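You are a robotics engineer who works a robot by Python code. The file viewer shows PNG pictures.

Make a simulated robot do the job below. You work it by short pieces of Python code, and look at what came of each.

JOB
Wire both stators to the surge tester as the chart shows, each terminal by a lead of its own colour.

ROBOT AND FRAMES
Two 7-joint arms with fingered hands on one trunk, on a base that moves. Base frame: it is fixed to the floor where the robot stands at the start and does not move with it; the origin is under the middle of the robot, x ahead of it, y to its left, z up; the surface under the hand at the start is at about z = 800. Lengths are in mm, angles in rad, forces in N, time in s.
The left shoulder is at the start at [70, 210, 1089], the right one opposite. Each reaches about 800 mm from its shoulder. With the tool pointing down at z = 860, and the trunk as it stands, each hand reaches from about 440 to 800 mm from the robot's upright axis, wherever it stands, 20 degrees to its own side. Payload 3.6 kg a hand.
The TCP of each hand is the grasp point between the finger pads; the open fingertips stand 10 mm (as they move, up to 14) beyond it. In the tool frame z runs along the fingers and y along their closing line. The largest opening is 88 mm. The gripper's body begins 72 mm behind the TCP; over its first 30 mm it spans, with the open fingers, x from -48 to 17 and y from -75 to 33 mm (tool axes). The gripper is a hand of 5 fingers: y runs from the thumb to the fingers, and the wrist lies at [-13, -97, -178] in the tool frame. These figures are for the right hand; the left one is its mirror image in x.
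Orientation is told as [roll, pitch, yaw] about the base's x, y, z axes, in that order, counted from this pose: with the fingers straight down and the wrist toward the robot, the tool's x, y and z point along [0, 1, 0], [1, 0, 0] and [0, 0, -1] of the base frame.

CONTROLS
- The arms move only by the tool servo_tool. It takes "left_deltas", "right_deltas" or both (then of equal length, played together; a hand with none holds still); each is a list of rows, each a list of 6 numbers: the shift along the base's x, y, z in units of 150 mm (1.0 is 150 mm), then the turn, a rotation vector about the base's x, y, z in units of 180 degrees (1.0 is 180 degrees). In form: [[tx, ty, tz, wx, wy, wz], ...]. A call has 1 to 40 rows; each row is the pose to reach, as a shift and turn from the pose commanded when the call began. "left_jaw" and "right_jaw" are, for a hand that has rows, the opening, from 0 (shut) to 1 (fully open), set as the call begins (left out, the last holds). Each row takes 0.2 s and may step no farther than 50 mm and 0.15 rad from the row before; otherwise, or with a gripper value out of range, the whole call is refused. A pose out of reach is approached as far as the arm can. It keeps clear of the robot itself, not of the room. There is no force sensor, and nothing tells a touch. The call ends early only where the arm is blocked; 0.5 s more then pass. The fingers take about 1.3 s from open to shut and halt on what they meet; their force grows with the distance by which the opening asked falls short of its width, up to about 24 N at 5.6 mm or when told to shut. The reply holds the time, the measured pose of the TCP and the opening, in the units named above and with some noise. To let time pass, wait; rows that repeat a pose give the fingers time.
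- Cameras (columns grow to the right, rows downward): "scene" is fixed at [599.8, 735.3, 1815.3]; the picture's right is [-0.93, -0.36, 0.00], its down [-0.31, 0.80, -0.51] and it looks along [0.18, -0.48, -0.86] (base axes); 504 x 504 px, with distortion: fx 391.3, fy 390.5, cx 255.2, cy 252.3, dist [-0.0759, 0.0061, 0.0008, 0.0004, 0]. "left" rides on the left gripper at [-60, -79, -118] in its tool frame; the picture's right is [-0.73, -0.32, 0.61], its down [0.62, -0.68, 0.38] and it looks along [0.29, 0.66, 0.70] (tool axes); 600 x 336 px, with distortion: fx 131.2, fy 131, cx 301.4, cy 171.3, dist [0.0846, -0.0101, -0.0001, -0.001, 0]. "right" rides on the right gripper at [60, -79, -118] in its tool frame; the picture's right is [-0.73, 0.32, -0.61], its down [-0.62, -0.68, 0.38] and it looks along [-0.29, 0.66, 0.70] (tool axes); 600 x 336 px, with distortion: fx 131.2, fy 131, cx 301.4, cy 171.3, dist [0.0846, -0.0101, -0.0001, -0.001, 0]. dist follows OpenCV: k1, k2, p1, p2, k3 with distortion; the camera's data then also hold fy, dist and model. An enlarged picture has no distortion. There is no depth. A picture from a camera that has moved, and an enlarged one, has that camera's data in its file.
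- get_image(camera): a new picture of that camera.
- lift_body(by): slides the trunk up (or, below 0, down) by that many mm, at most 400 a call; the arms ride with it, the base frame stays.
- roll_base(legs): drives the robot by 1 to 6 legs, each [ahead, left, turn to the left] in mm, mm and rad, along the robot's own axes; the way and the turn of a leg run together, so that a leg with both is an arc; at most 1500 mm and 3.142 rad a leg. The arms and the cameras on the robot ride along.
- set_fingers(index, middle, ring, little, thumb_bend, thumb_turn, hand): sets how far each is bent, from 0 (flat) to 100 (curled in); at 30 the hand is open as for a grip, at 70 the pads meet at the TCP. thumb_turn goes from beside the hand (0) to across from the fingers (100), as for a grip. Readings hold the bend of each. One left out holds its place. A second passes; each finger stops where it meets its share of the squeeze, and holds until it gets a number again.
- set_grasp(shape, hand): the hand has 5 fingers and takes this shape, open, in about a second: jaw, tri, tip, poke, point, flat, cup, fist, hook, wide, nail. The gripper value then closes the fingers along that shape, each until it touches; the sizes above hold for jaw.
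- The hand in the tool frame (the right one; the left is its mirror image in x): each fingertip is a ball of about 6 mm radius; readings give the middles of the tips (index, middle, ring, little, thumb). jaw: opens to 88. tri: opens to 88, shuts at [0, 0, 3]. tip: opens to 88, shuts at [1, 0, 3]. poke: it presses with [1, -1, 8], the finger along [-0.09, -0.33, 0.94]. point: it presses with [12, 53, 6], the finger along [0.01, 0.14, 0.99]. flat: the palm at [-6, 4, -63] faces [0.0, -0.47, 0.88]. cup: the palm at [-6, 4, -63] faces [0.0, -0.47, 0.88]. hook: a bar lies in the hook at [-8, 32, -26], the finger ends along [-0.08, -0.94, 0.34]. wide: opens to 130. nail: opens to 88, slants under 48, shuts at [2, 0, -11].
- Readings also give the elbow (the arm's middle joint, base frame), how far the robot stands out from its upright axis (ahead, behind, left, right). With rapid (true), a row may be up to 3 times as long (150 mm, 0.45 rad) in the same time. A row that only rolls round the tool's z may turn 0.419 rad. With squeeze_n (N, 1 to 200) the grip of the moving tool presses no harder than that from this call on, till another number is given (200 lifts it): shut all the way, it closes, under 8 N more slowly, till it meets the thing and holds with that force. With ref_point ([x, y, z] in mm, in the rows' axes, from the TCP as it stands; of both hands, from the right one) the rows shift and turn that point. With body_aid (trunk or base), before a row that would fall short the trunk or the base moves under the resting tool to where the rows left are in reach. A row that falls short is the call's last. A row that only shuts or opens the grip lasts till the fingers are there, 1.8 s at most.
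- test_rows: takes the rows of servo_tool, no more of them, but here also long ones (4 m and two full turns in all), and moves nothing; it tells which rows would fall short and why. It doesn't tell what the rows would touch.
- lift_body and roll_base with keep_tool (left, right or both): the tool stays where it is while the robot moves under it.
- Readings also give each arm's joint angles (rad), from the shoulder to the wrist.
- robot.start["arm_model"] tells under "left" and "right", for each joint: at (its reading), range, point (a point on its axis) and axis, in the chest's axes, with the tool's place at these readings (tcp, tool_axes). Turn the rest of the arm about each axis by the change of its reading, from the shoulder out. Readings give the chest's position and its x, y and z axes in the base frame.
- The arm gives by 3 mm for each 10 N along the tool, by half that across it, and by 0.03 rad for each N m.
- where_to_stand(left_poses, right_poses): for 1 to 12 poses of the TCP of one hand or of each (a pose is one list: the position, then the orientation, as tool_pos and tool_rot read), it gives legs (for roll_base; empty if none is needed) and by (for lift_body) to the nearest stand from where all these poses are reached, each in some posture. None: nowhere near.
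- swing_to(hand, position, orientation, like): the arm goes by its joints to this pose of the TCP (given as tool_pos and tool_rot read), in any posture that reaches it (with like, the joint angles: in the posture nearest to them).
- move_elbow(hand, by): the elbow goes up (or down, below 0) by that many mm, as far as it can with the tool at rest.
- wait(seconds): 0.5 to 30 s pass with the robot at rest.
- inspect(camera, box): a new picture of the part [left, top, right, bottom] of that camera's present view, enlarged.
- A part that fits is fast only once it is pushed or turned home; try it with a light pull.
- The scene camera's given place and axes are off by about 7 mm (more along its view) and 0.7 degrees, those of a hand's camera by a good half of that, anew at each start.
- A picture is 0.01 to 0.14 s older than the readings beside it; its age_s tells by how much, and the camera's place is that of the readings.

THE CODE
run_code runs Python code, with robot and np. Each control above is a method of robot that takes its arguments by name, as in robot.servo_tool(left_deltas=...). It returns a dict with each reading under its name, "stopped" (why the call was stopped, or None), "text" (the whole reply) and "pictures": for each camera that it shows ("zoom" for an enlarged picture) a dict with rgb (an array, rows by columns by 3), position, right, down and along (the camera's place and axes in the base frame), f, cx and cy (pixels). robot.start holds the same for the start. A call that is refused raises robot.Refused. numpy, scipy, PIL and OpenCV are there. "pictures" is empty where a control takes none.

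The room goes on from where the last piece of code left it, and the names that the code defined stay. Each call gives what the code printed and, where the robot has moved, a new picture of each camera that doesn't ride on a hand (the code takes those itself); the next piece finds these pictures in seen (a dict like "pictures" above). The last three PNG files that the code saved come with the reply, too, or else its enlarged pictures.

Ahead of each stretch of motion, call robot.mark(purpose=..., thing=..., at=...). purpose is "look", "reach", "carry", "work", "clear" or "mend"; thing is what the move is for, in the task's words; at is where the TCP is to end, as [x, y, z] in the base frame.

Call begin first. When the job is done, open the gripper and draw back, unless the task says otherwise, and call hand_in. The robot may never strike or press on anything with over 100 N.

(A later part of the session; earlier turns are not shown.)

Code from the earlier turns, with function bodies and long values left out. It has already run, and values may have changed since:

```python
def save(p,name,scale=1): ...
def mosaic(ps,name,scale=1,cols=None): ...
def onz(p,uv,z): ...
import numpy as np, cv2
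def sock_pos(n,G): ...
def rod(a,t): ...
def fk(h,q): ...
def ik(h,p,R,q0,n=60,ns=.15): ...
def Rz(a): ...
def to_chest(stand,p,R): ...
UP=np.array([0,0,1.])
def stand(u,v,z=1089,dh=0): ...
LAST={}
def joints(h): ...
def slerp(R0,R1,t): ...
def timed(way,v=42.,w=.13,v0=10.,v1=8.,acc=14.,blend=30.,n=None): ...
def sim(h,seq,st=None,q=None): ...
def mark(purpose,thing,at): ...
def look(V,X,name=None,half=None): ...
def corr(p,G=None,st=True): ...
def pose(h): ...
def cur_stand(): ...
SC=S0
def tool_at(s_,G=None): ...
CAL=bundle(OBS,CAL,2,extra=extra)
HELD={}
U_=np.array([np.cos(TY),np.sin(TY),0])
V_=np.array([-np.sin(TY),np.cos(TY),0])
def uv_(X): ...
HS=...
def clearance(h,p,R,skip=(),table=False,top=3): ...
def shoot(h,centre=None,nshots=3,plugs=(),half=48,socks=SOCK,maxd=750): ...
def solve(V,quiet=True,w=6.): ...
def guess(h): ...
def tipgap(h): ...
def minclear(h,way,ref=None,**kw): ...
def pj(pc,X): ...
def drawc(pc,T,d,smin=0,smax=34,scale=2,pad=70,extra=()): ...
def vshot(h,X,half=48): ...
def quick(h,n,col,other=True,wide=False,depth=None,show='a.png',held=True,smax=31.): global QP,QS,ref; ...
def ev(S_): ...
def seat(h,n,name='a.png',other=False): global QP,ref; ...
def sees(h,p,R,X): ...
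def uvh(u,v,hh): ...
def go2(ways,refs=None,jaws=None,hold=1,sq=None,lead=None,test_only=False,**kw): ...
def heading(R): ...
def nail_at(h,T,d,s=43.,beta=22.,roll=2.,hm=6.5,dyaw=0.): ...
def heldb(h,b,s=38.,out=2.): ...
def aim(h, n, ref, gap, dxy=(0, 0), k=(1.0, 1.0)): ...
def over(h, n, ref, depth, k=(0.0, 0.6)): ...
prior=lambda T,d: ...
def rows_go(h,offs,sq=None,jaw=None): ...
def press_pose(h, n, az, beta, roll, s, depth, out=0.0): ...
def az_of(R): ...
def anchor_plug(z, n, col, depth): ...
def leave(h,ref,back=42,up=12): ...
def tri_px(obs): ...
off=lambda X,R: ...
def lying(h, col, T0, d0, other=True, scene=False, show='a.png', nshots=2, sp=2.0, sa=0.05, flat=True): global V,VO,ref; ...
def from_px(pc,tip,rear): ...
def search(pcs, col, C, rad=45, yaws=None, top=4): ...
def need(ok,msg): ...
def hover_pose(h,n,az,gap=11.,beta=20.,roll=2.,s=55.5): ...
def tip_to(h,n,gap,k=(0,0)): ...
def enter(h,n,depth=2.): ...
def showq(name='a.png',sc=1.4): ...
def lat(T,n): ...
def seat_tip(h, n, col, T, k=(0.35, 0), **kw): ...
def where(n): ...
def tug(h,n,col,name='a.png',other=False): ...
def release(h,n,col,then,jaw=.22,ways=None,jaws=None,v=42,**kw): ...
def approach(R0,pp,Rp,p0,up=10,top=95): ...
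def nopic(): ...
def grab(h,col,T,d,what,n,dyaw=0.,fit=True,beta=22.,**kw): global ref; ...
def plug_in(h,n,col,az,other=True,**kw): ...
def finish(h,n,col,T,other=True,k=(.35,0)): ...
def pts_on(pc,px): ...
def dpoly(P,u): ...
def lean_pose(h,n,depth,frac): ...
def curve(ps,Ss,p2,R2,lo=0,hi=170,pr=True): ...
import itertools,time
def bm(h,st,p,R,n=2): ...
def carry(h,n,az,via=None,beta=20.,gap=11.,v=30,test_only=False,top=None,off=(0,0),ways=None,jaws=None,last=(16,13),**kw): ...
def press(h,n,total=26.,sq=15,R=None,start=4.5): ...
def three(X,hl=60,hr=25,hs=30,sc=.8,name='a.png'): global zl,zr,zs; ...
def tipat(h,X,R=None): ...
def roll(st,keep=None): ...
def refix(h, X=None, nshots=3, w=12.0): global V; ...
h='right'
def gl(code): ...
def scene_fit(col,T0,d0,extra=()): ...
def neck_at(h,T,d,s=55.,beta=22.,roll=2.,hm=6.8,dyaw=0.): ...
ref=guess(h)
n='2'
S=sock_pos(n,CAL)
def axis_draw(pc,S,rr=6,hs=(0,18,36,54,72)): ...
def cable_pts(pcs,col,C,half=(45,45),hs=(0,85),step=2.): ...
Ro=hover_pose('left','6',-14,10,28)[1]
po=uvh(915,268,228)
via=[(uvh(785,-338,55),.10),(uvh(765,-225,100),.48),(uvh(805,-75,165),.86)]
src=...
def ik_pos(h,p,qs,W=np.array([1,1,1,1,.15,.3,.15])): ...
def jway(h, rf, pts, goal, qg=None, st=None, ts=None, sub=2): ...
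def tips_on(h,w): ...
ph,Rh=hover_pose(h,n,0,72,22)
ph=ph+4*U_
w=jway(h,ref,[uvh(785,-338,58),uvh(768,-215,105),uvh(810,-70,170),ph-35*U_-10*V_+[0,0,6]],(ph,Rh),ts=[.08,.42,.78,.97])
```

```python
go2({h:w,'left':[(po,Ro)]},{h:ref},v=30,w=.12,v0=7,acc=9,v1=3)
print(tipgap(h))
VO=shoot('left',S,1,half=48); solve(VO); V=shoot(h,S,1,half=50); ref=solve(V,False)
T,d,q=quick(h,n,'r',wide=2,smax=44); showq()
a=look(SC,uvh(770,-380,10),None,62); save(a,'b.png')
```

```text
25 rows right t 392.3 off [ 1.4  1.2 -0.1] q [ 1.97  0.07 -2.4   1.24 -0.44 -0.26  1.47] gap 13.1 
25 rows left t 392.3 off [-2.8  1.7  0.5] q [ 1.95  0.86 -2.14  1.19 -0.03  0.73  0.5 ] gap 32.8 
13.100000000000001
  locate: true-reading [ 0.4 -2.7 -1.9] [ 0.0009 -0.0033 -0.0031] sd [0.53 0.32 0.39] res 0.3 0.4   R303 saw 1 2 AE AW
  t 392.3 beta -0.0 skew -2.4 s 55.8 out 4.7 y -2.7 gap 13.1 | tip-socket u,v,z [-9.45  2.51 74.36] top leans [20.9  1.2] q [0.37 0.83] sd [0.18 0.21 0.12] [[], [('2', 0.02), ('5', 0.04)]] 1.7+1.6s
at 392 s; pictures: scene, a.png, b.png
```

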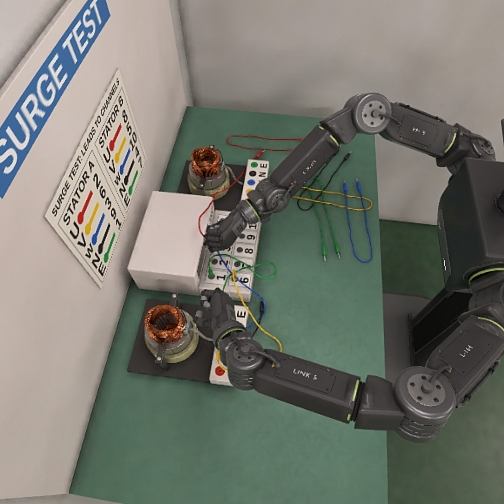

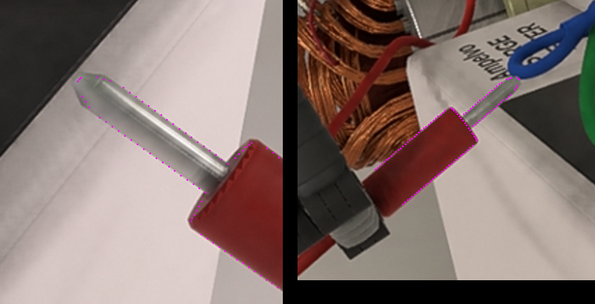

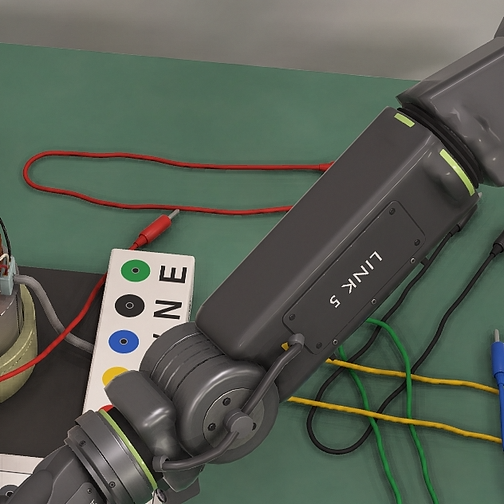

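```python
R22=ref[1].copy()
a=aim(h,n,ref,9,k=(.36,0)); 
w=[(a[0]+5*U_+1*V_+[0,0,60],a[1]),(a[0]+4*U_+1*V_+[0,0,35],a[1]),a]
print(minclear(h,w,ref), clearance(h,a[0]-[0,0,12],a[1]))
go2({h:w},{h:ref},v=12,w=.06,v0=5,v1=3,blend=8)
T,d,q=quick(h,n,'r',wide=1,smax=44); three(S+[0,0,22],26,50,24)
```

```text
((9.5, 'cam', 'panel', 6), 7) [(-2.2, 'cam', 'panel'), (9.2, 'ipip', '1'), (11.1, 'tmcp', '3')]
9 rows right t 394.4 off [-0.4 -0.1  1.1] q [ 1.67  0.17 -2.14  1.2  -0.52 -0.38  1.1 ] gap 13.1 
  t 394.4 beta 0.8 skew -2.9 s 55.9 out 5.2 y -2.2 gap 13.1 | tip-socket u,v,z [ 2.14 -2.71  8.97] top leans [13.   1.4] q [0.64 0.65] sd [0.2  0.22 0.11] [[('2', 0.02)], [('2', 0.03), ('4', 0.16)]] 2.8+0.7s
at 394 s; pictures: scene, a.png
```

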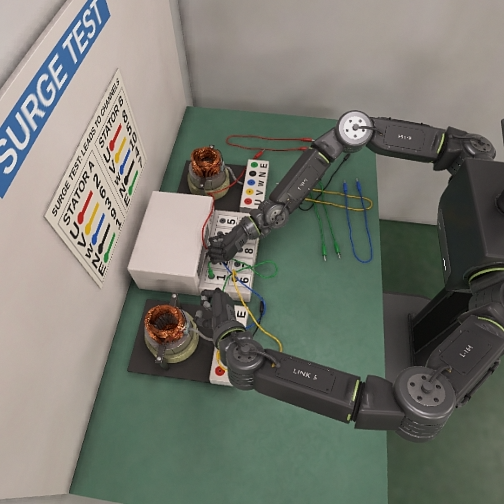

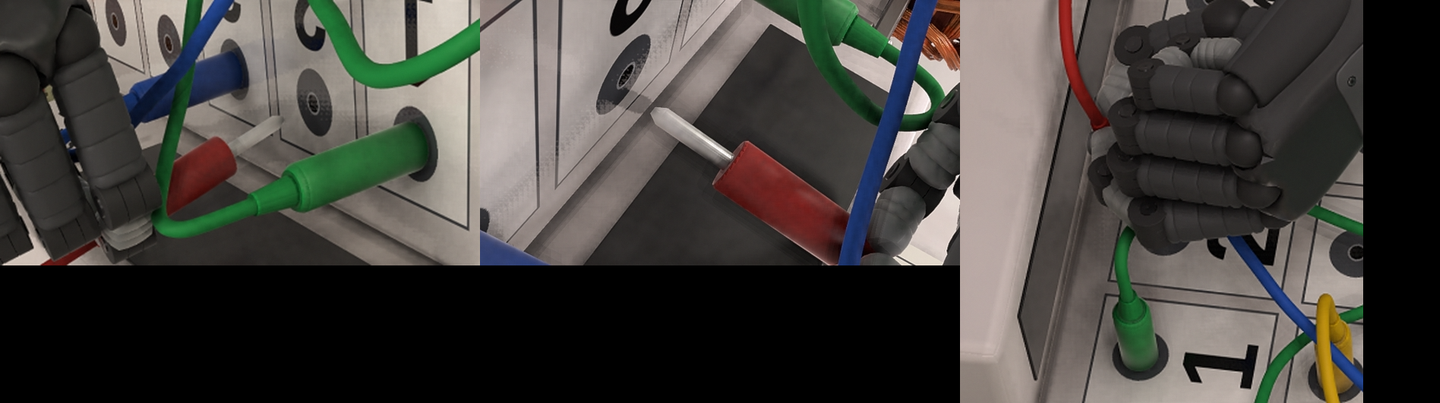

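```python
def turned(h,n,ref,gap,daz=0.,dpitch=0.):
    p,R=ref; f=heading(R); R2=Rz(np.radians(daz))@rod(np.cross(UP,f),np.radians(dpitch))@R
    return sock_pos(n,CAL)+[0,0,gap]-R2@HELD[h][0],R2
a=turned(h,n,ref,2.2,-6.5,0.); print(az_of(a[1]),clearance(h,a[0]-[0,0,5],a[1]))
P=press_pose(h,n,az_of(a[1]),22,2,55.5,18,4.); print(clearance(h,*P))
go2({h:[a]},{h:ref},v=6,w=.06,v0=4,v1=2)
T,d,q=quick(h,n,'r',wide=1,smax=44); showq()
```

```text
-5.75388681450935 [(3.4, 'cam', 'panel'), (8.8, 'ipip', '1'), (12.9, 'itip', 'tback')]
[(8.7, 'ipip', '1'), (10.2, 'mpip', '1'), (11.0, 'ipip', '1')]
4 rows right t 395.7 off [-0.3  1.2  0.4] q [ 1.66  0.12 -2.16  1.22 -0.29 -0.52  0.92] gap 13.6 
  t 395.7 beta 3.6 skew 1.6 s 55.9 out 4.3 y -2.7 gap 13.6 | tip-socket u,v,z [2.88 4.98 0.91] top leans [ 9.8 -4.4] q [0.79 0.63] sd [0.21 0.19 0.07] [[('2', 0.01)], [('2', 0.06), ('4', 0.26)]] 2.8+1.1s
at 396 s; pictures: scene, a.png
```

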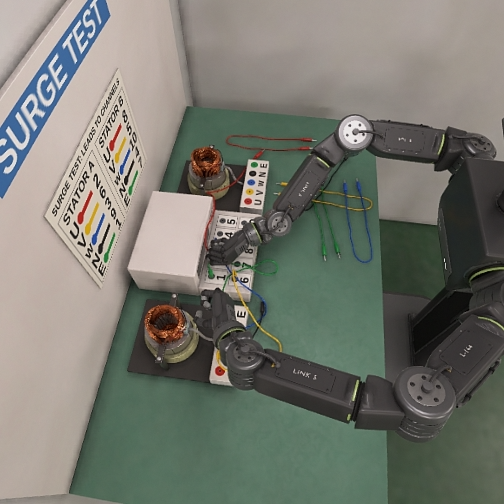

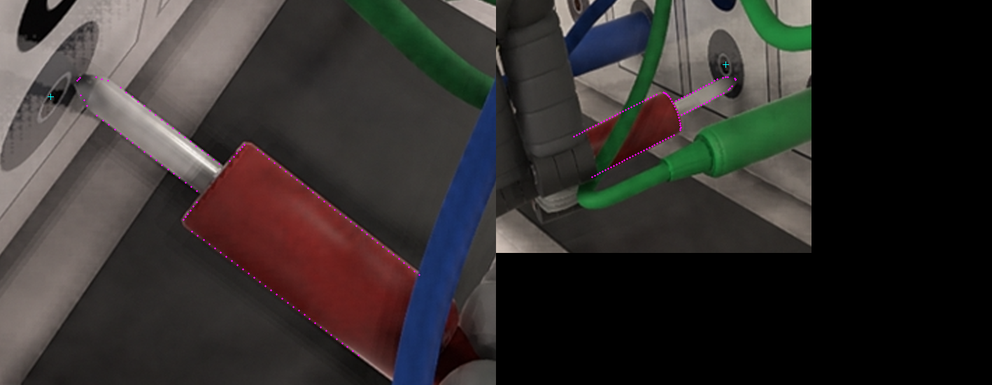

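```python
T,d,q=seat_tip(h,n,'r',T,k=(0,0))
```

```text
3 rows right t 396.6 off [-1.2  1.1  1.5] q [ 1.66  0.16 -2.12  1.25 -0.26 -0.52  0.85] gap 13.0 
  t 396.6 beta 4.1 skew 0.1 s 55.9 out 5.6 y -1.8 gap 13.0 | tip-socket u,v,z [0.89 0.47 2.23] top leans [ 9.5 -2.9] q [0.75 0.68] sd [0.21 0.19 0.07] [[('2', 0.01)], [('2', 0.01), ('4', 0.06)]] 2.1+0.9s
3 rows right t 397.3 off [-1.   0.4  1.3] q [ 1.62  0.18 -2.07  1.26 -0.26 -0.52  0.79] gap 13.0 
  t 397.3 beta 4.9 skew 0.4 s 55.9 out 7.0 y -0.8 gap 13.0 | tip-socket u,v,z [-0.37 -0.04 -1.73] top leans [ 8.6 -3. ] q [0.81 0.61] sd [0.23 0.2  0.07] [[('2', 0.01)], [('2', 0.01), ('4', 0.04)]] 2.0+0.8s
at 397 s; pictures: scene, a.png
```

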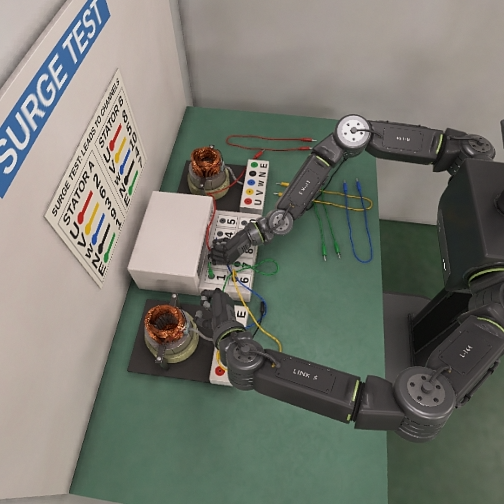

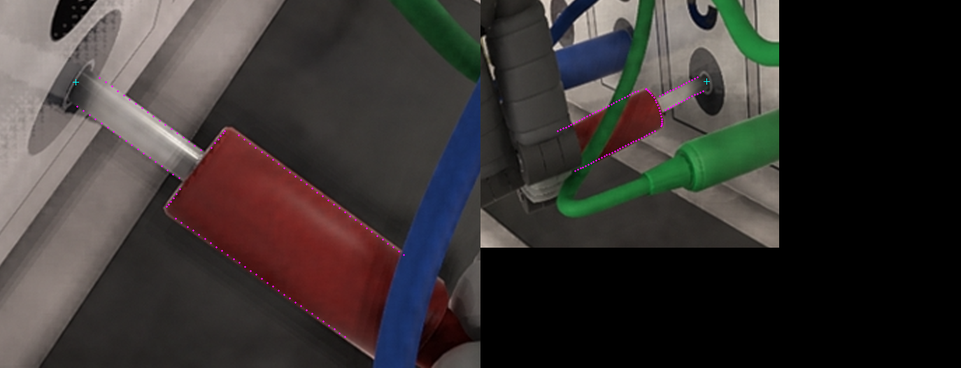

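```python
Rn=turned(h,n,ref,0,0,7.)[1]
press(h,n,12.5,sq=12,R=Rn,start=5.)
T,d,q=quick(h,n,'r',depth=12.,smax=44); three(S+[0,0,28],26,50,20); print(LAST['right_fingertips'])
```

```text
6 rows right t 398.9 off [2.8 2.4 1.3] q [ 1.66  0.16 -2.11  1.26 -0.09 -0.45  0.77] gap 12.8 
  short 1.2 thumb [-0.1, -8.9, -10.0]
  t 398.9 beta 19.1 skew -2.1 s 55.8 out 6.8 y -1.0 gap 12.8 | tip-socket u,v,z [ -0.18   0.02 -10.86] top leans [1.6 0.2] q [0.9 0.6] sd [0.24 0.2  0.07] [[('2', 0.01)], [('2', 0.0)]] 2.0+0.7s
[[3.8, 3.9, -9.9], [-7.9, -2.9, -49.1], [-21.1, -4.0, -55.1], [-30.5, -5.3, -59.1], [-0.1, -8.9, -10.0]]
at 399 s; pictures: scene, a.png
```

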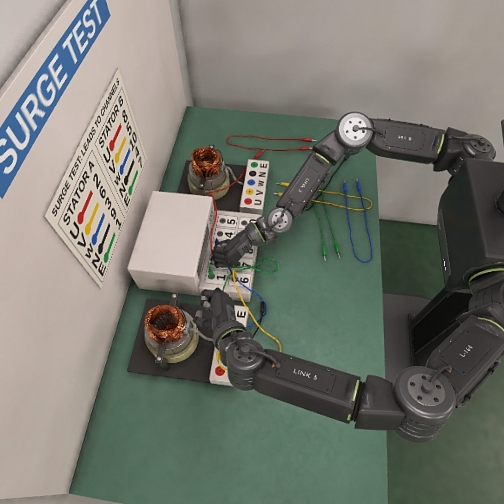

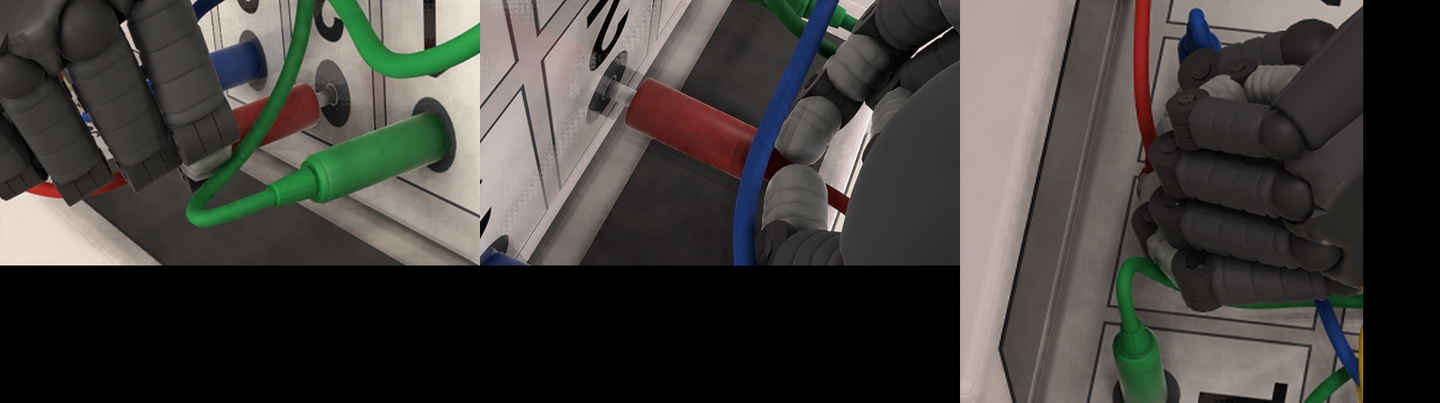

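```python
f=heading(ref[1]); mark('mend','red plug in channel 2, pinched deeper before pressing',ref[0]+5.5*f)
rows_go(h,[[0,0,0],2*f,5.5*f+[0,0,.5],5.5*f+[0,0,.5]],jaw=.13)
rows_go(h,[[0,0,0.]],sq=12,jaw=0)
T,d,q=quick(h,n,'r',depth=11.,smax=44); showq(); print(LAST['right_fingertips'])
```

```text
t 400.9 asked [5.4 0.8 0.5] moved [ 4.9  1.2 -0.3] thumb [2.7, -12.6, -11.1] gap 24.9 
  t 402.3 asked [0. 0. 0.] moved [ 1.7 -1.2  0.2] thumb [0.6, -7.1, -12.4] gap 8.4 
Traceback (most recent call last):
  File "code246", line 5, in <module>
    T,d,q=quick(h,n,'r',depth=11.,smax=44); showq(); print(LAST['right_fingertips'])
          ~~~~~^^^^^^^^^^^^^^^^^^^^^^^^^^^
Lost: pinch is empty
at 403 s; pictures: scene
```

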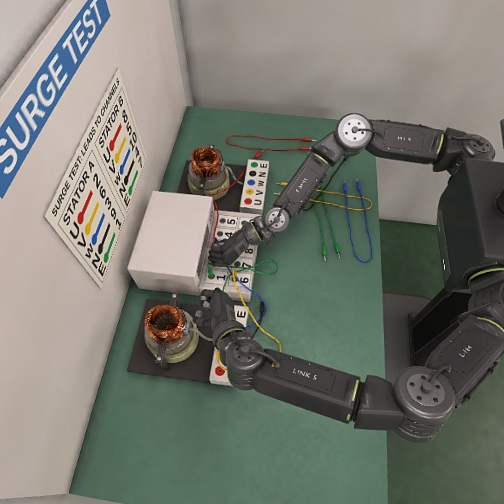

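```python
three(S+[0,0,25],45,80,40)
a=look(SC,uvh(900,-150,60),None,85); save(a,'b.png')
```

```text
at 403 s; pictures: a.png, b.png
```

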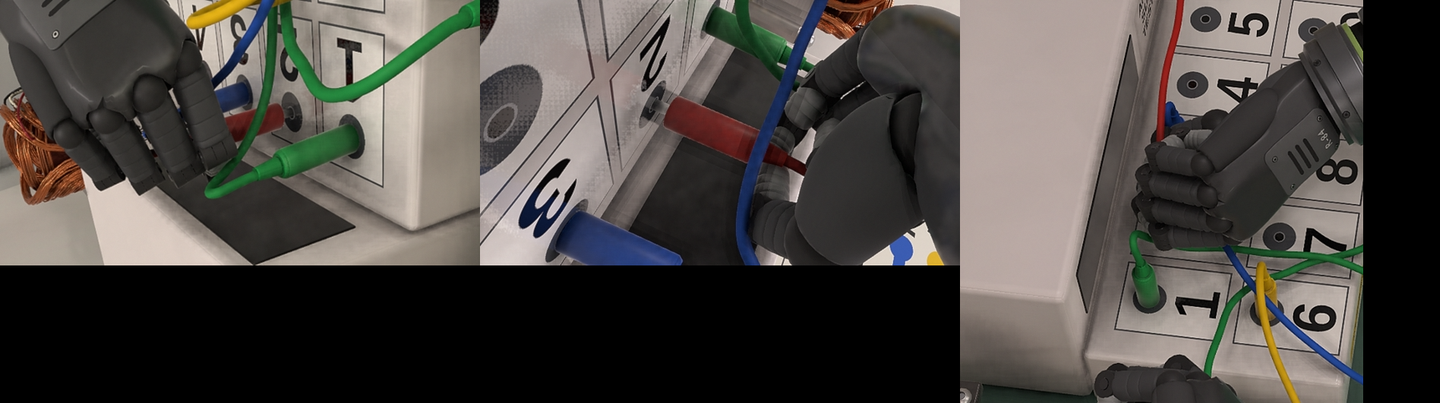

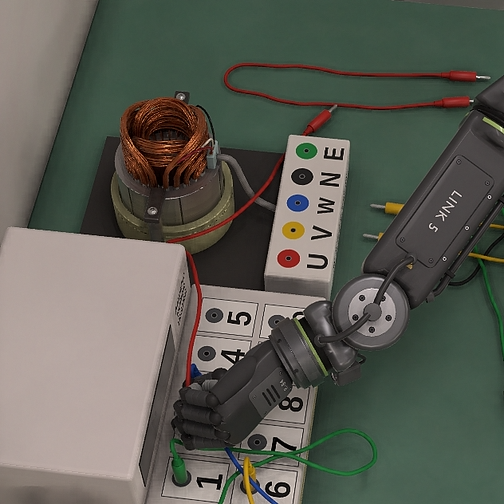

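```python
T,d,q=quick(h,n,'r',depth=12.,smax=40,held=False); print(LAST['right_fingertips'])
p,R=ref; tp=np.array(LAST['right_fingertips']); N=T-55*d
zr=vshot('right',N,40); pc=corr(zr); I=pc['rgb'].copy()
for k,c in((0,(255,0,255)),(4,(0,255,255))):
    X=p+R@tp[k]; u=pj(pc,X); rr=6*pc['f']/((X-pc['position'])@pc['along']); cv2.circle(I,tuple(int(x) for x in u),int(rr),c,1)
zl=vshot('left',N,22); pc=corr(zl); J=pc['rgb'].copy()
for k,c in((0,(255,0,255)),(4,(0,255,255))):
    X=p+R@tp[k]; u=pj(pc,X); rr=6*pc['f']/((X-pc['position'])@pc['along']); cv2.circle(J,tuple(int(x) for x in u),int(rr),c,1)
g=lambda I:(255*(I/255.)**.6).astype(np.uint8)
mosaic([g(I),g(J)],'a.png',1.3)
print('neck in tool',((N-p)@R).round(1), 'true-reading',(p-pose(h)[0]).round(1))
```

```text
t 402.3 beta 24.4 skew -1.2 s 55.5 out -5.8 y -1.1 gap 8.4 | tip-socket u,v,z [  0.54   0.26 -10.97] top leans [-3.7 -0.1] q [0.92 0.68] sd [0.22 0.2  0.07] [[('2', 0.01)], [('2', 0.0)]] 2.1+0.8s
[[5.4, 1.3, -11.0], [-7.6, -3.1, -44.9], [-21.2, -5.8, -50.3], [-30.8, -7.3, -55.9], [0.6, -7.1, -12.4]]
neck in tool [  5.6  -1.1 -16.3] true-reading [ 0.2 -2.2 -3.6]
at 403 s; pictures: a.png
```

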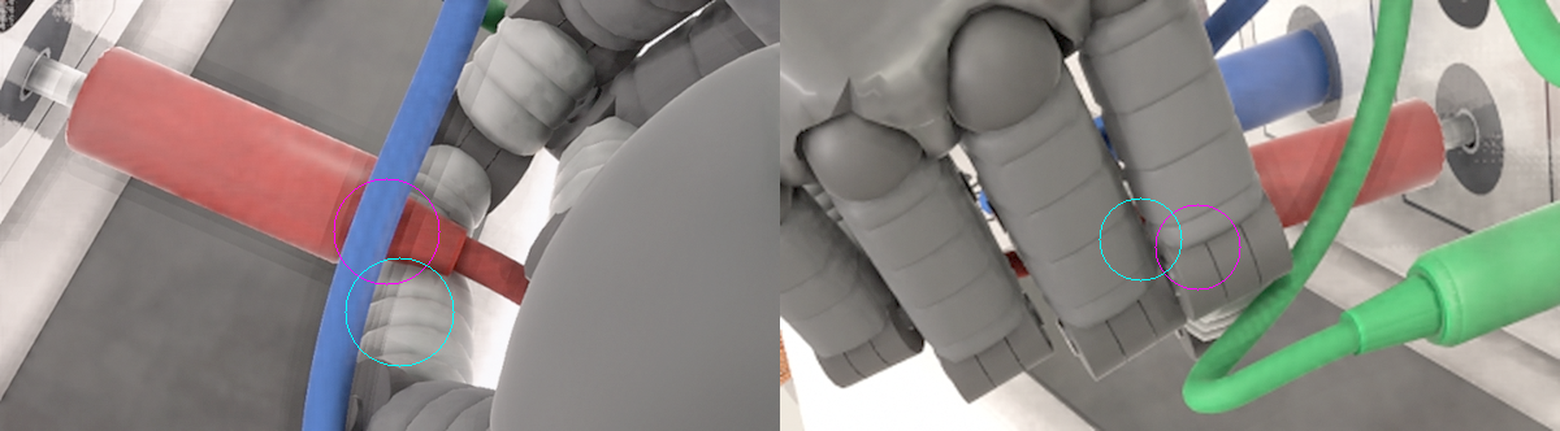

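```python
f=heading(ref[1])
rows_go(h,[[0,0,0],-1*f,-4*f,-4*f],jaw=.13)
T,d,q=quick(h,n,'r',depth=11.5,smax=40,held=False); showq()
```

```text
t 404.6 asked [-4.  -0.5 -0. ] moved [-6.6  1.1 -0.3] thumb [1.7, -12.7, -11.0] gap 26.3 
  t 404.6 beta 21.6 skew -1.3 s 55.3 out 2.6 y -1.7 gap 26.3 | tip-socket u,v,z [  0.21   0.21 -10.95] top leans [-0.8 -0.3] q [0.9  0.54] sd [0.23 0.21 0.07] [[('2', 0.01)], [('2', 0.0)]] 3.0+0.6s
at 405 s; pictures: scene, a.png
```

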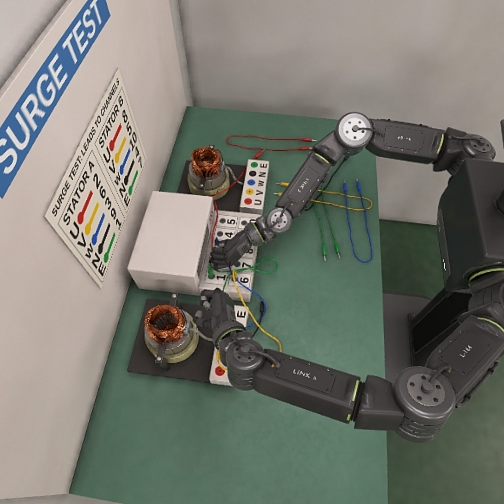

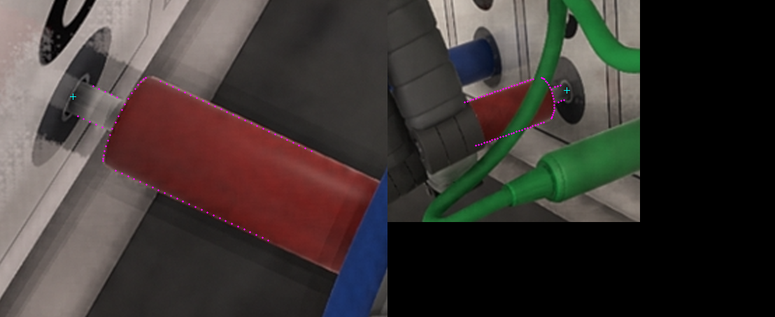

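```python
rows_go(h,[[0,0,0.]],sq=10,jaw=0)
T,d,q=quick(h,n,'r',depth=11.,smax=40)
need(tipgap(h)>11.5,'thin')
mark('work','red plug into channel 2',ref[0]-[0,0,7])
press(h,n,26,sq=13,start=12.5); D=seat(h,n,other=True); print(LAST['right_fingertips'])
```

```text
t 406.1 asked [0. 0. 0.] moved [-0.1 -0.1  0.1] thumb [1.5, -9.0, -10.8] gap 13.4 
  t 406.1 beta 20.9 skew -1.9 s 55.4 out 3.3 y -1.1 gap 13.4 | tip-socket u,v,z [  0.08   0.18 -11.01] top leans [-0.1  0.2] q [0.89 0.72] sd [0.22 0.19 0.07] [[('2', 0.0)], [('2', 0.0)]] 1.9+0.8s
5 rows right t 407.4 off [-0.3  1.   8.2] q [ 1.63  0.16 -2.09  1.23 -0.11 -0.44  0.76] gap 13.4 
  short 6.7 thumb [1.3, -9.0, -11.4]
  depth [[(17.75, 3.73), (16.9, 1.03), (15.4, 0.61)], [(17.7, 1.4), (15.8, 0.22), (14.95, 0.21)]] [[('2', 0.02)], [('2', 0.02)]] pinch-socket u,v,z [-2.2  1.4 36.4] gap 13.4
[[3.2, 4.4, -10.3], [-7.0, -2.3, -48.7], [-21.3, -5.0, -55.3], [-30.7, -5.0, -58.8], [1.3, -9.0, -11.4]]
at 407 s; pictures: scene, a.png
```

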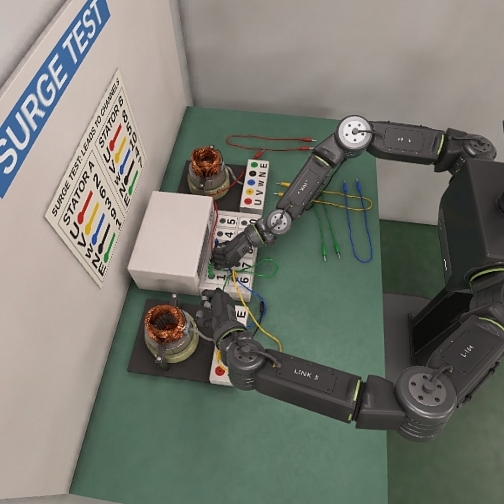

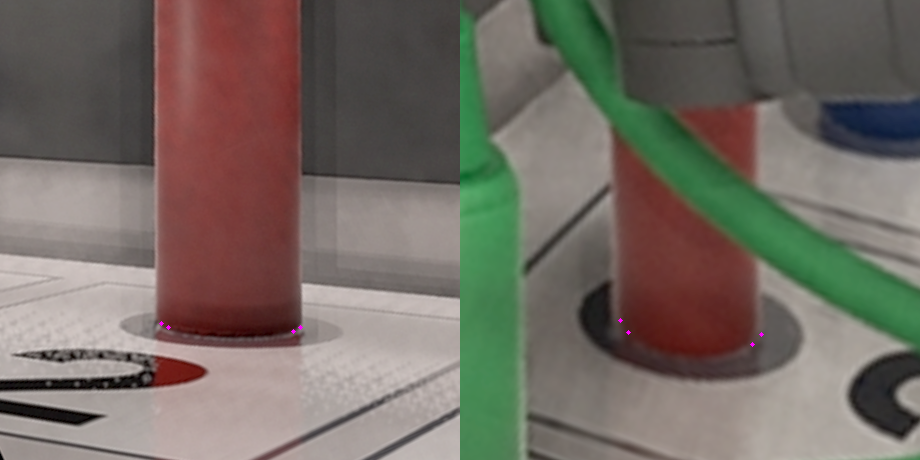

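```python
D=tug(h,n,'r',other=True)
C=uvh(860,-385,6); pc=corr(look(SC,C,None,30))
c=search([pc],'r',C,45,None,2)
T,d=scene_fit('r',*c[0]); Tr,dr=T,d; print(uv_(T-54*d))
mosaic([drawc(CM['pcs'][0],T,d,0,48,scale=2,pad=110),look(SC,uvh(915,-250,40),None,42)['rgb']],'a.png')
```

```text
t 409.1 asked [0.  0.  9.7] moved [ 1.6 -0.4  2.6] thumb [1.9, -9.3, -10.6] gap 13.6 
  depth [[(17.65, 4.13), (16.7, 0.81), (18.15, 0.59)], [(17.45, 1.41), (15.6, 0.23), (15.5, 0.23)]] [[('2', 0.02)], [('2', 0.01)]] pinch-socket u,v,z [-2.8  0.6 39.4] gap 13.6
  cand 0.97 [ 838. -427.] -128
  cand 0.94 [ 884. -363.] 58
   r [ 841.3 -430.6    6. ] -123.0 [0.88]
[ 870.7 -385.3    6.1]
at 409 s; pictures: scene, a.png
```

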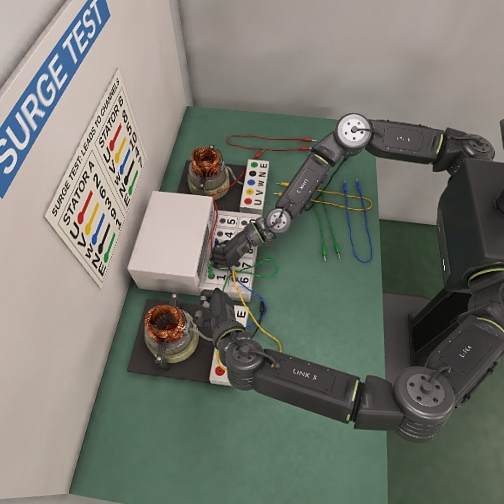

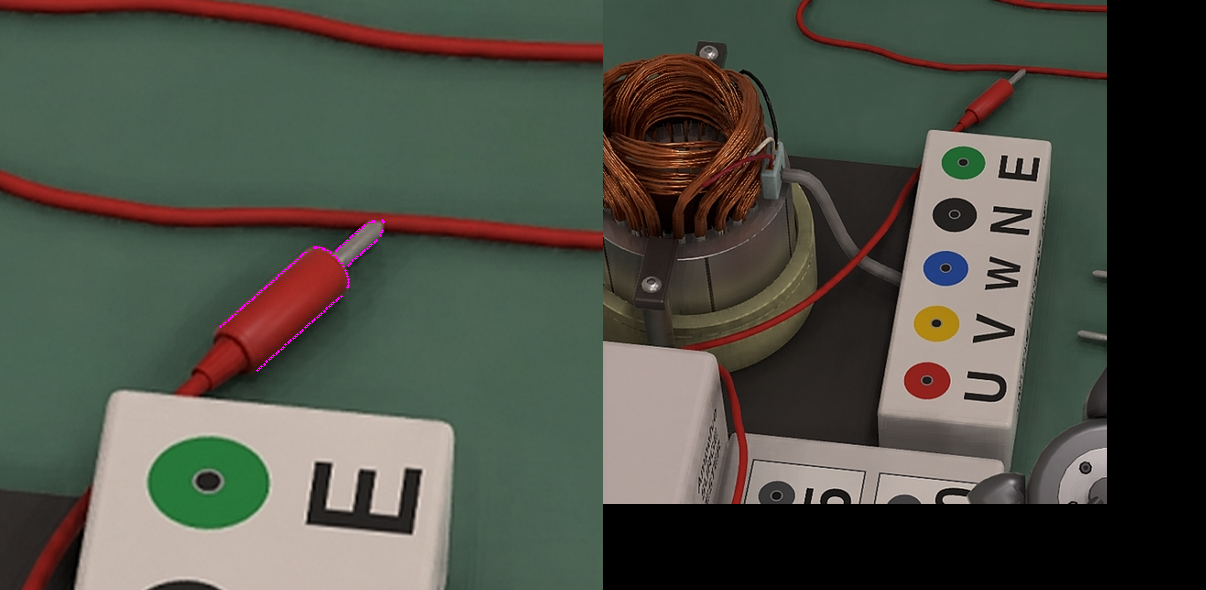

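```python
pc=corr(look(SC,uvh(350,-1200,-796),None,90)); save(pc,'a.png')
Sc=corr(SC)
for u in ((384,208),(440,214)): print('wall foot',uv_(onz(Sc,np.array(u,float),0.)))
for beta in (10,16,22):
    print(beta,[(dy_,clearance('left',*neck_at('left',Tr,dr,s=54,beta=beta,dyaw=dy_),top=2)) for dy_ in (0,10)])
for v,dh in itertools.product((-200,-280,-360,-440),(0,-15)):
    st=stand(220,v,1094,np.radians(dh)); m,q=bm('left',st,*neck_at('left',Tr,dr,s=54,beta=14),n=3); print(v,dh,round(m,2),q.round(2))
```

```text
wall foot [ 166.3 -856.7 -796.3]
wall foot [-163.  -858.7 -796.3]
10 [(0, [(2.9, 'palm', 'blkB'), (7.7, 'thenar', 'blkB')]), (10, [(2.2, 'palm', 'blkB'), (5.3, 'ldip', 'blkB')])]
16 [(0, [(-3.0, 'palm', 'blkB'), (3.6, 'thenar', 'blkB')]), (10, [(-3.8, 'palm', 'blkB'), (3.8, 'ldip', 'blkB')])]
22 [(0, [(-8.9, 'palm', 'blkB'), (-0.6, 'thenar', 'blkB')]), (10, [(-9.7, 'palm', 'blkB'), (2.9, 'ldip', 'blkB')])]
-200 0 -1 [0. 0. 0. 0. 0. 0. 0.]
-200 -15 0.59 [ 1.36  0.19 -1.68  0.89  1.37 -0.62  0.57]
-280 0 0.33 [ 1.32 -0.07 -1.59  0.63  1.59 -0.67  0.12]
-280 -15 0.82 [ 1.38  0.45 -1.71  1.17  1.35 -0.59  0.6 ]
-360 0 0.6 [ 1.34  0.2  -1.63  0.91  1.61 -0.65  0.14]
-360 -15 0.85 [ 1.38  0.67 -1.72  1.32  1.42 -0.57  0.49]
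-440 0 0.75 [ 1.43  0.39 -1.81  1.03  1.88 -0.57 -0.02]
-440 -15 0.86 [ 1.37  0.86 -1.71  1.39  1.57 -0.55  0.26]
at 409 s; pictures: a.png
```

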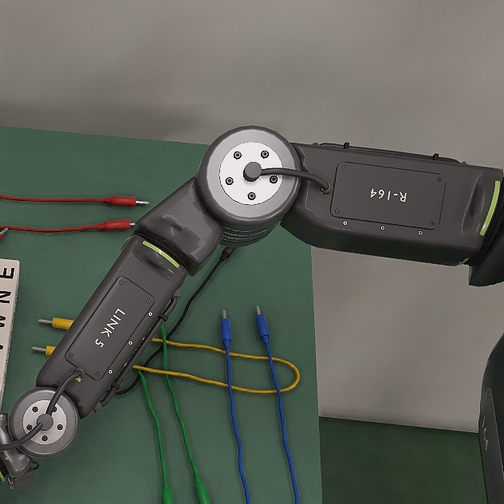

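```python
def rel_to(st_from,st_to,p,R):
    # a pose that rides with the base from st_from to st_to
    Q=Rz(st_to[2]-st_from[2]); return np.array([st_to[0],st_to[1],0])+Q@(p-[st_from[0],st_from[1],0])+[0,0,st_to[3]-st_from[3]],Q@R
for v,dh in ((-130,-25),(-160,-20),(-100,-25),(-130,-20)):
    st=stand(205,v,1090,np.radians(dh)); m,q=bm('left',st,*neck_at('left',Tr,dr,s=54,beta=11),n=3); print(v,dh,round(m,2),q.round(2))
st1=stand(205,-140,cur_stand()[3],np.radians(-22))
pp,Rp=neck_at('left',Tr,dr,s=54,beta=11)
pl_,Rl_=rel_to(st1,cur_stand(),pp+[0,0,215]-60*U_+110*V_,Rp); print(uv_(pl_))
# right hand's rest pose = later observer pose for AU, seen from stand v=190
st2=stand(220,190,cur_stand()[3],0)
Rr=hover_pose('right','2',25,10,35)[1]; pr2=uvh(720,20,185)
print(sees('right',pr2,Rr,sock_pos('AU',CAL)))
prr,Rrr=rel_to(st2,cur_stand(),pr2,Rr); print(uv_(prr), uv_(rel_to(st2,st1,pr2,Rr)[0]))
wr=leave('right',ref,30,18)+[(uvh(850,30,175),slerp(ref[1],Rrr,.3)),(prr,Rrr)]
wl=[(uvh(850,220,240),slerp(guess('left')[1],Rl_,.5)),(pl_,Rl_)]
go2({'right':wr,'left':wl},{'right':ref},test_only=True,lead={'left':3})
s=sim('right',timed([ref]+wr)); P=fk('right',s['q'])[2]; print('right elbow in chest',P[3].round())
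nopic()
```

```text
-130 -25 0.61 [ 1.38  0.21 -1.67  0.79  1.3  -0.66  0.65]
-160 -20 0.55 [ 1.37  0.15 -1.66  0.77  1.34 -0.66  0.57]
-100 -25 0.45 [ 1.36  0.05 -1.63  0.55  1.38 -0.66  0.51]
-130 -20 0.39 [ 1.35 -0.01 -1.61  0.52  1.41 -0.66  0.42]
[839.2 120.9 210.7]
d547 hd64 el17
[ 725.9 -151.2  185. ] [ 604.9 -484.9  185. ]
22 rows left hand would fall short: row 14, 15, 16, 17, 18, 19, 20, 21, 22 (row 14: joint 3, 7 at its end (1 is at the shoulder); short by 5.0 mm and 0.052 rad; another posture of the arm reaches the last pose; with body_aid the robot looks for a place from which the rows are in reach) {'right': {'err': 0.0, 'margin': 0.02, 'end': 0.13, 'elbow_min': 1092, 'q': [2.3, 1.16, -2.44, 2.02, -0.28, 0.47, 0.71]}, 'left': {'err': 272.9, 'margin': 0.0, 'end': 0.0, 'elbow_min': 1144, 'q': [2.57, 0.15, -2.57, 1.67, -0.03, 0.26, 3.0]}}
right elbow in chest [ 187. -480.   87.]
at 409 s; pictures: scene, a.png
```

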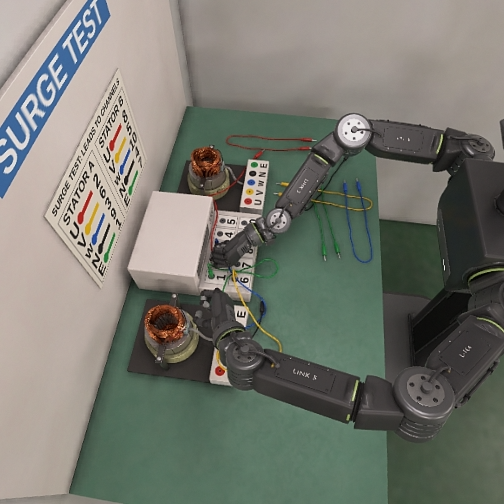

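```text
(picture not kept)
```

```python
m,qp=bm('left',st1,pp,Rp,n=3); print(m,qp.round(2))
qg,e,m,_=ik('left',*to_chest(cur_stand(),pl_,Rl_),qp,80); print(e,m,qg.round(2))
wl=jway('left',guess('left'),[uvh(865,215,240)],(pl_,Rl_),qg=qg,sub=3)
print(minclear('left',wl,guess('left')))
go2({'right':wr,'left':wl},{'right':ref},test_only=True,lead={'left':3}); nopic()
```

```text
0.5426705814204238 [ 1.37  0.14 -1.66  0.73  1.34 -0.66  0.58]
2.6199795574915975e-05 0.4206291592893969 [ 1.85  0.66 -1.71  1.57  1.44 -0.99  0.86]
((77.2, 'ttip', 'Awind', 0), 35)
23 rows every row is in reach {'right': {'err': 0.0, 'margin': 0.01, 'end': 0.13, 'elbow_min': 1091, 'q': [2.3, 1.16, -2.43, 2.02, -0.29, 0.48, 0.72]}, 'left': {'err': 0.0, 'margin': 0.02, 'end': 0.41, 'elbow_min': 1122, 'q': [2.15, 0.57, -2.15, 1.57, 1.7, -0.72, 0.86]}}
at 409 s; pictures: scene, a.png
```

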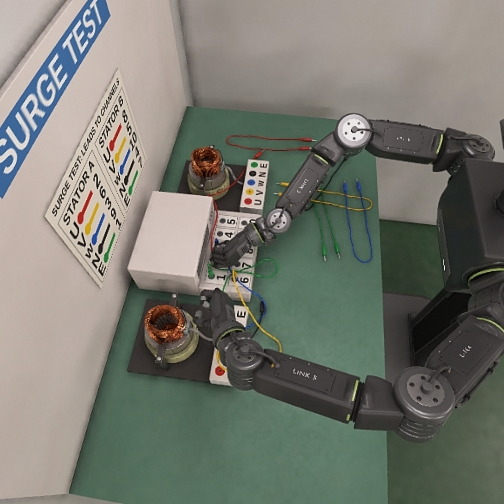

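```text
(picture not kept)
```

```python
r=release('right','2','r',wr[2:],jaw=.2,ways={'left':wl},lead={'left':3})
print(LAST['stands out'],LAST['right_elbow'],LAST['left_elbow'])
a=look(SC,uvh(915,-100,60),None,70); save(a,'a.png')
```

```text
t 410.6 asked [ 0.   0.  -1.5] moved [-0.1  0.7 -0.9] thumb [1.6, -15.9, -12.4] gap 32.7 
24 rows right t 416.5 off [ 1.7 -0.6  0.3] q [ 2.31  1.14 -2.45  2.03 -0.27  0.46  0.71] gap 29.0 
24 rows left t 416.5 off [-0.5 -0.1 -0.7] q [ 2.13  0.59 -2.11  1.57  1.68 -0.75  0.87] gap 32.8 
[669.0, 267.0, 436.0, 559.0] [505.8, -360.1, 1171.4] [420.1, 485.4, 1218.8]
at 416 s; pictures: scene, a.png
```

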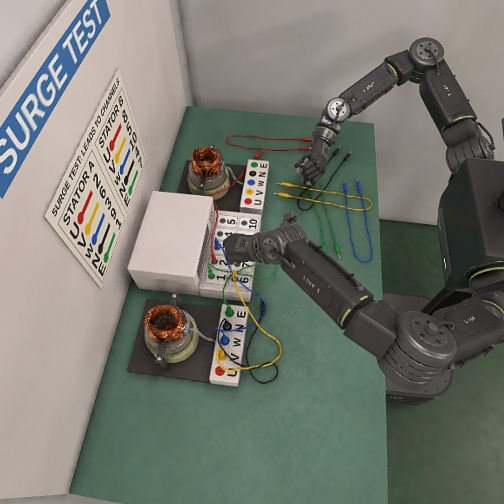

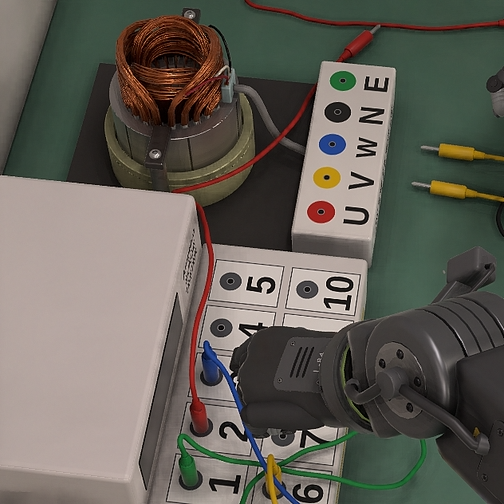

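```python
mark('reach','other plug of the red lead',pp)
st1=stand(205,-140,cur_stand()[3],np.radians(-22))
roll(st1)
print(uv_(np.array(LAST['right_elbow'])))
refix('left',sock_pos('BN',CAL))
h='left'; ref=tool_at(V['station']); print(uv_(ref[0]))
Tr,dr=scene_fit('r',Tr,dr); pp,Rp=neck_at(h,Tr,dr,s=54,beta=11)
w=[(pp+[0,0,95]-8*V_,Rp),(pp+[0,0,12],Rp)]
print(minclear(h,w,ref)); go2({h:w},{h:ref},test_only=True); nopic()
```

```text
rolled [  13.03 -157.53   -0.39] t 418.4 now u,v [ 205.2 -140. ] hd -21.8 z 1090 
[ 191.3 -659.8  373.3]
  base off [ 4.6833  2.2311 -0.0011] hand [-0.001 -0.024 -1.571  0.     0.    -0.   ] ['10', '4', '5', 'BE', 'BN', 'BU', 'BV'] rms 0.11
  base off [ 4.7955  1.9893 -0.0008] hand [ 0.001 -0.002 -1.605  0.     0.001  0.   ] ['10', '4', '5', 'BE', 'BN', 'BU', 'BV'] rms 0.14
[ 813.5 -278.3  210.8]
   r [ 841.5 -430.7    6. ] -122.2 [0.88]
((9.4, 'ldip', 'blkB', 21), 22)
10 rows every row is in reach {'left': {'err': 0.0, 'margin': 0.49, 'end': 0.56, 'elbow_min': 1046, 'q': [1.45, 0.16, -1.81, 0.79, 1.43, -0.63, 0.65]}}
at 418 s; pictures: scene, a.png
```

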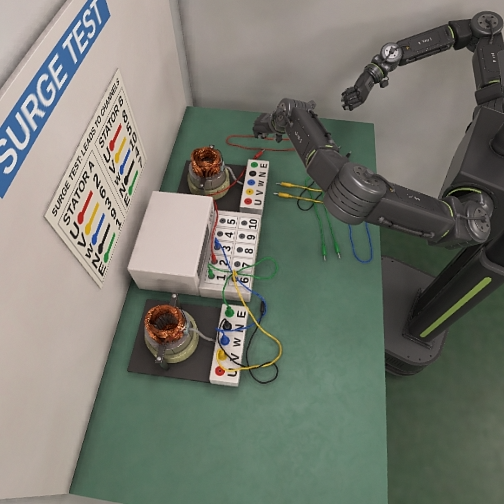

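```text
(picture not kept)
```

```python
go2({h:w},{h:ref},v=36,v0=9,v1=4)
T,d=lying(h,'r',Tr,dr,other=False,scene=False); pp,Rp=neck_at(h,T,d,s=54,beta=11); print((ref[0]-pp).round(1), clearance(h,pp,Rp))
zl=vshot('left',T-60*d+[0,0,20],110); zr=vshot('right',T-60*d+[0,0,30],40); mosaic([zl['rgb'],zr['rgb']],'b.png')
```

```text
11 rows left t 421.0 off [ 2.6  0.8 -2.6] q [ 1.56  0.13 -2.09  0.81  1.68 -0.5   0.68] gap 32.8 
  plug [ 840.6 -430.4    7.2] yaw -123.3 slope 0.8 moved [-0.9  0.   1.2] q [0.82] fix ['BE'] [0.8 0.9 1. ]
[ 2.  -0.   7.5] [(2.3, 'palm', 'blkB'), (7.0, 'thenar', 'blkB'), (10.4, 'ldip', 'blkB')]
at 421 s; pictures: scene, a.png, b.png
```

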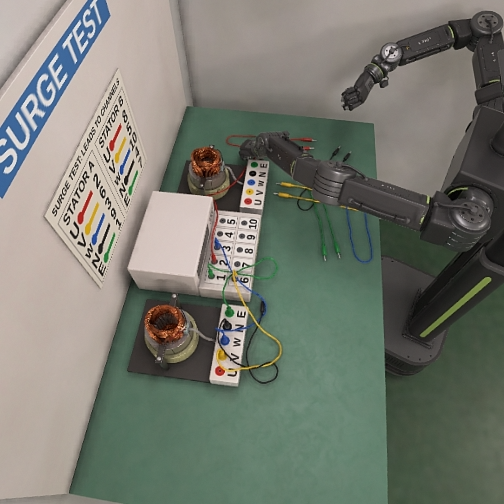

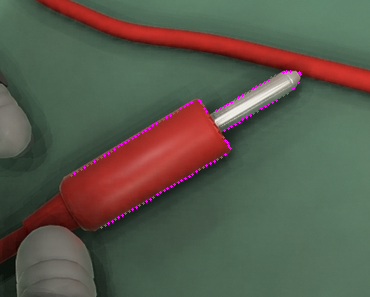

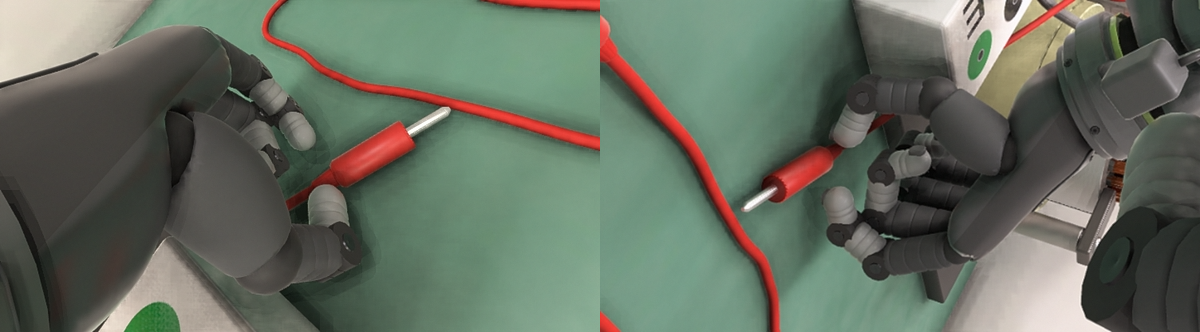

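```python
grab(h,'r',T,d,'red plug','AU',fit=False,beta=11.)
```

```text
3 rows left t 422.0 off [-0.5  0.6  4.6] q [ 1.54  0.13 -2.08  0.8   1.68 -0.5   0.66] gap 32.8 
  t 423.6 asked [0. 0. 0.] moved [0. 0. 0.] thumb [-1.9, -11.2, -12.2] gap 16.2 
  t 424.7 asked [ 0  0 23] moved [ 1.1  1.1 20.9] thumb [-2.3, -10.4, -10.4] gap 14.5 
  lifted {'beta': 19.1, 'skew': -4.6, 's': 54.3, 'out': -2.1, 'y': -2.8, 'gap': 14.5} [0.84]
at 425 s; pictures: scene, a.png
```

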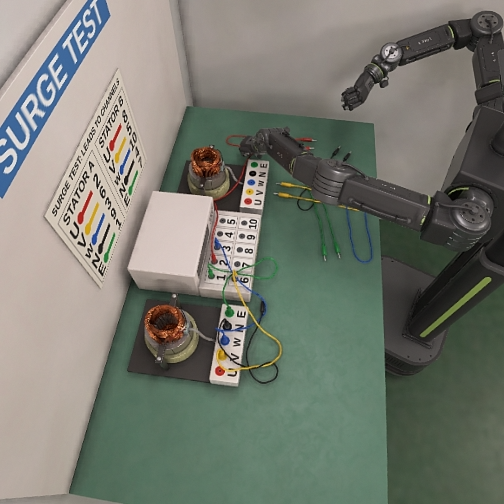

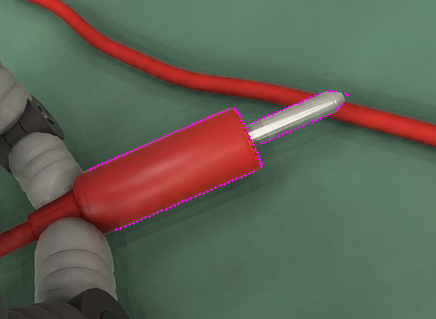

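```python
n='AU'; S=sock_pos(n,CAL)
st2=stand(220,190,cur_stand()[3],0)
ph,Rh=hover_pose(h,n,0,11,20); m,qh=bm(h,st2,ph,Rh,n=3); print(m,qh.round(2))
Rc=slerp(ref[1],rel_to(st2,cur_stand(),ph,Rh)[1],.72); pc_=uvh(790,-225,380)
print(uv_(rel_to(cur_stand(),st2,pc_,Rc)[0]))
w=jway(h,ref,[uvh(848,-385,75),uvh(800,-355,150),uvh(765,-300,270)],(pc_,Rc),ts=[.03,.25,.62])
print(CM['qg'].round(2),tips_on(h,w),minclear(h,w,ref))
go2({h:w},{h:ref},v=30,w=.12,v0=7,acc=9,v1=6,test_only=True); nopic()
```

```text
0.842783213034082 [ 1.37  0.95 -1.66  1.67  0.14 -0.06 -0.02]
[791.4 331.5 380. ]
[ 2.17  0.94 -1.7   1.93  1.32 -0.76 -0.15] [[822.0, -424.0, 55.0], [808.0, -422.0, 81.0], [778.0, -401.0, 115.0], [750.0, -379.0, 148.0], [731.0, -342.0, 198.0], [716.0, -307.0, 246.0], [735.0, -267.0, 290.0], [757.0, -228.0, 336.0]] ((16.0, 'ldip', 'blkB', 0), 36)
18 rows every row is in reach {'left': {'err': 0.0, 'margin': 0.54, 'end': 0.59, 'elbow_min': 1084, 'q': [2.06, 0.94, -1.57, 1.93, 1.29, -0.82, -0.17]}}
at 425 s; pictures: scene, a.png
```

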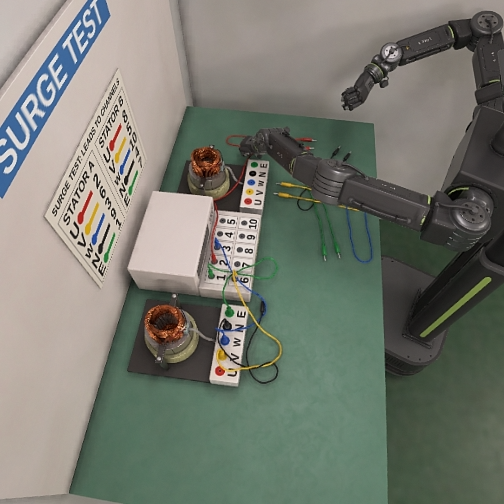

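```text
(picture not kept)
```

```python
go2({h:w[:4]},{h:ref},v=26,w=.12,v0=7,acc=9,v1=12,hold=0)
a=look(SC,uvh(915,-170,80),None,70); zr=vshot('right',uvh(930,-170,90),45); mosaic([a['rgb'],zr['rgb']],'a.png')
```

```text
8 rows left t 426.8 off [-2.2  0.8 -0.3] q [ 1.92  0.44 -2.04  1.46  1.64 -0.55  0.49] gap 14.2
at 427 s; pictures: scene, a.png
```

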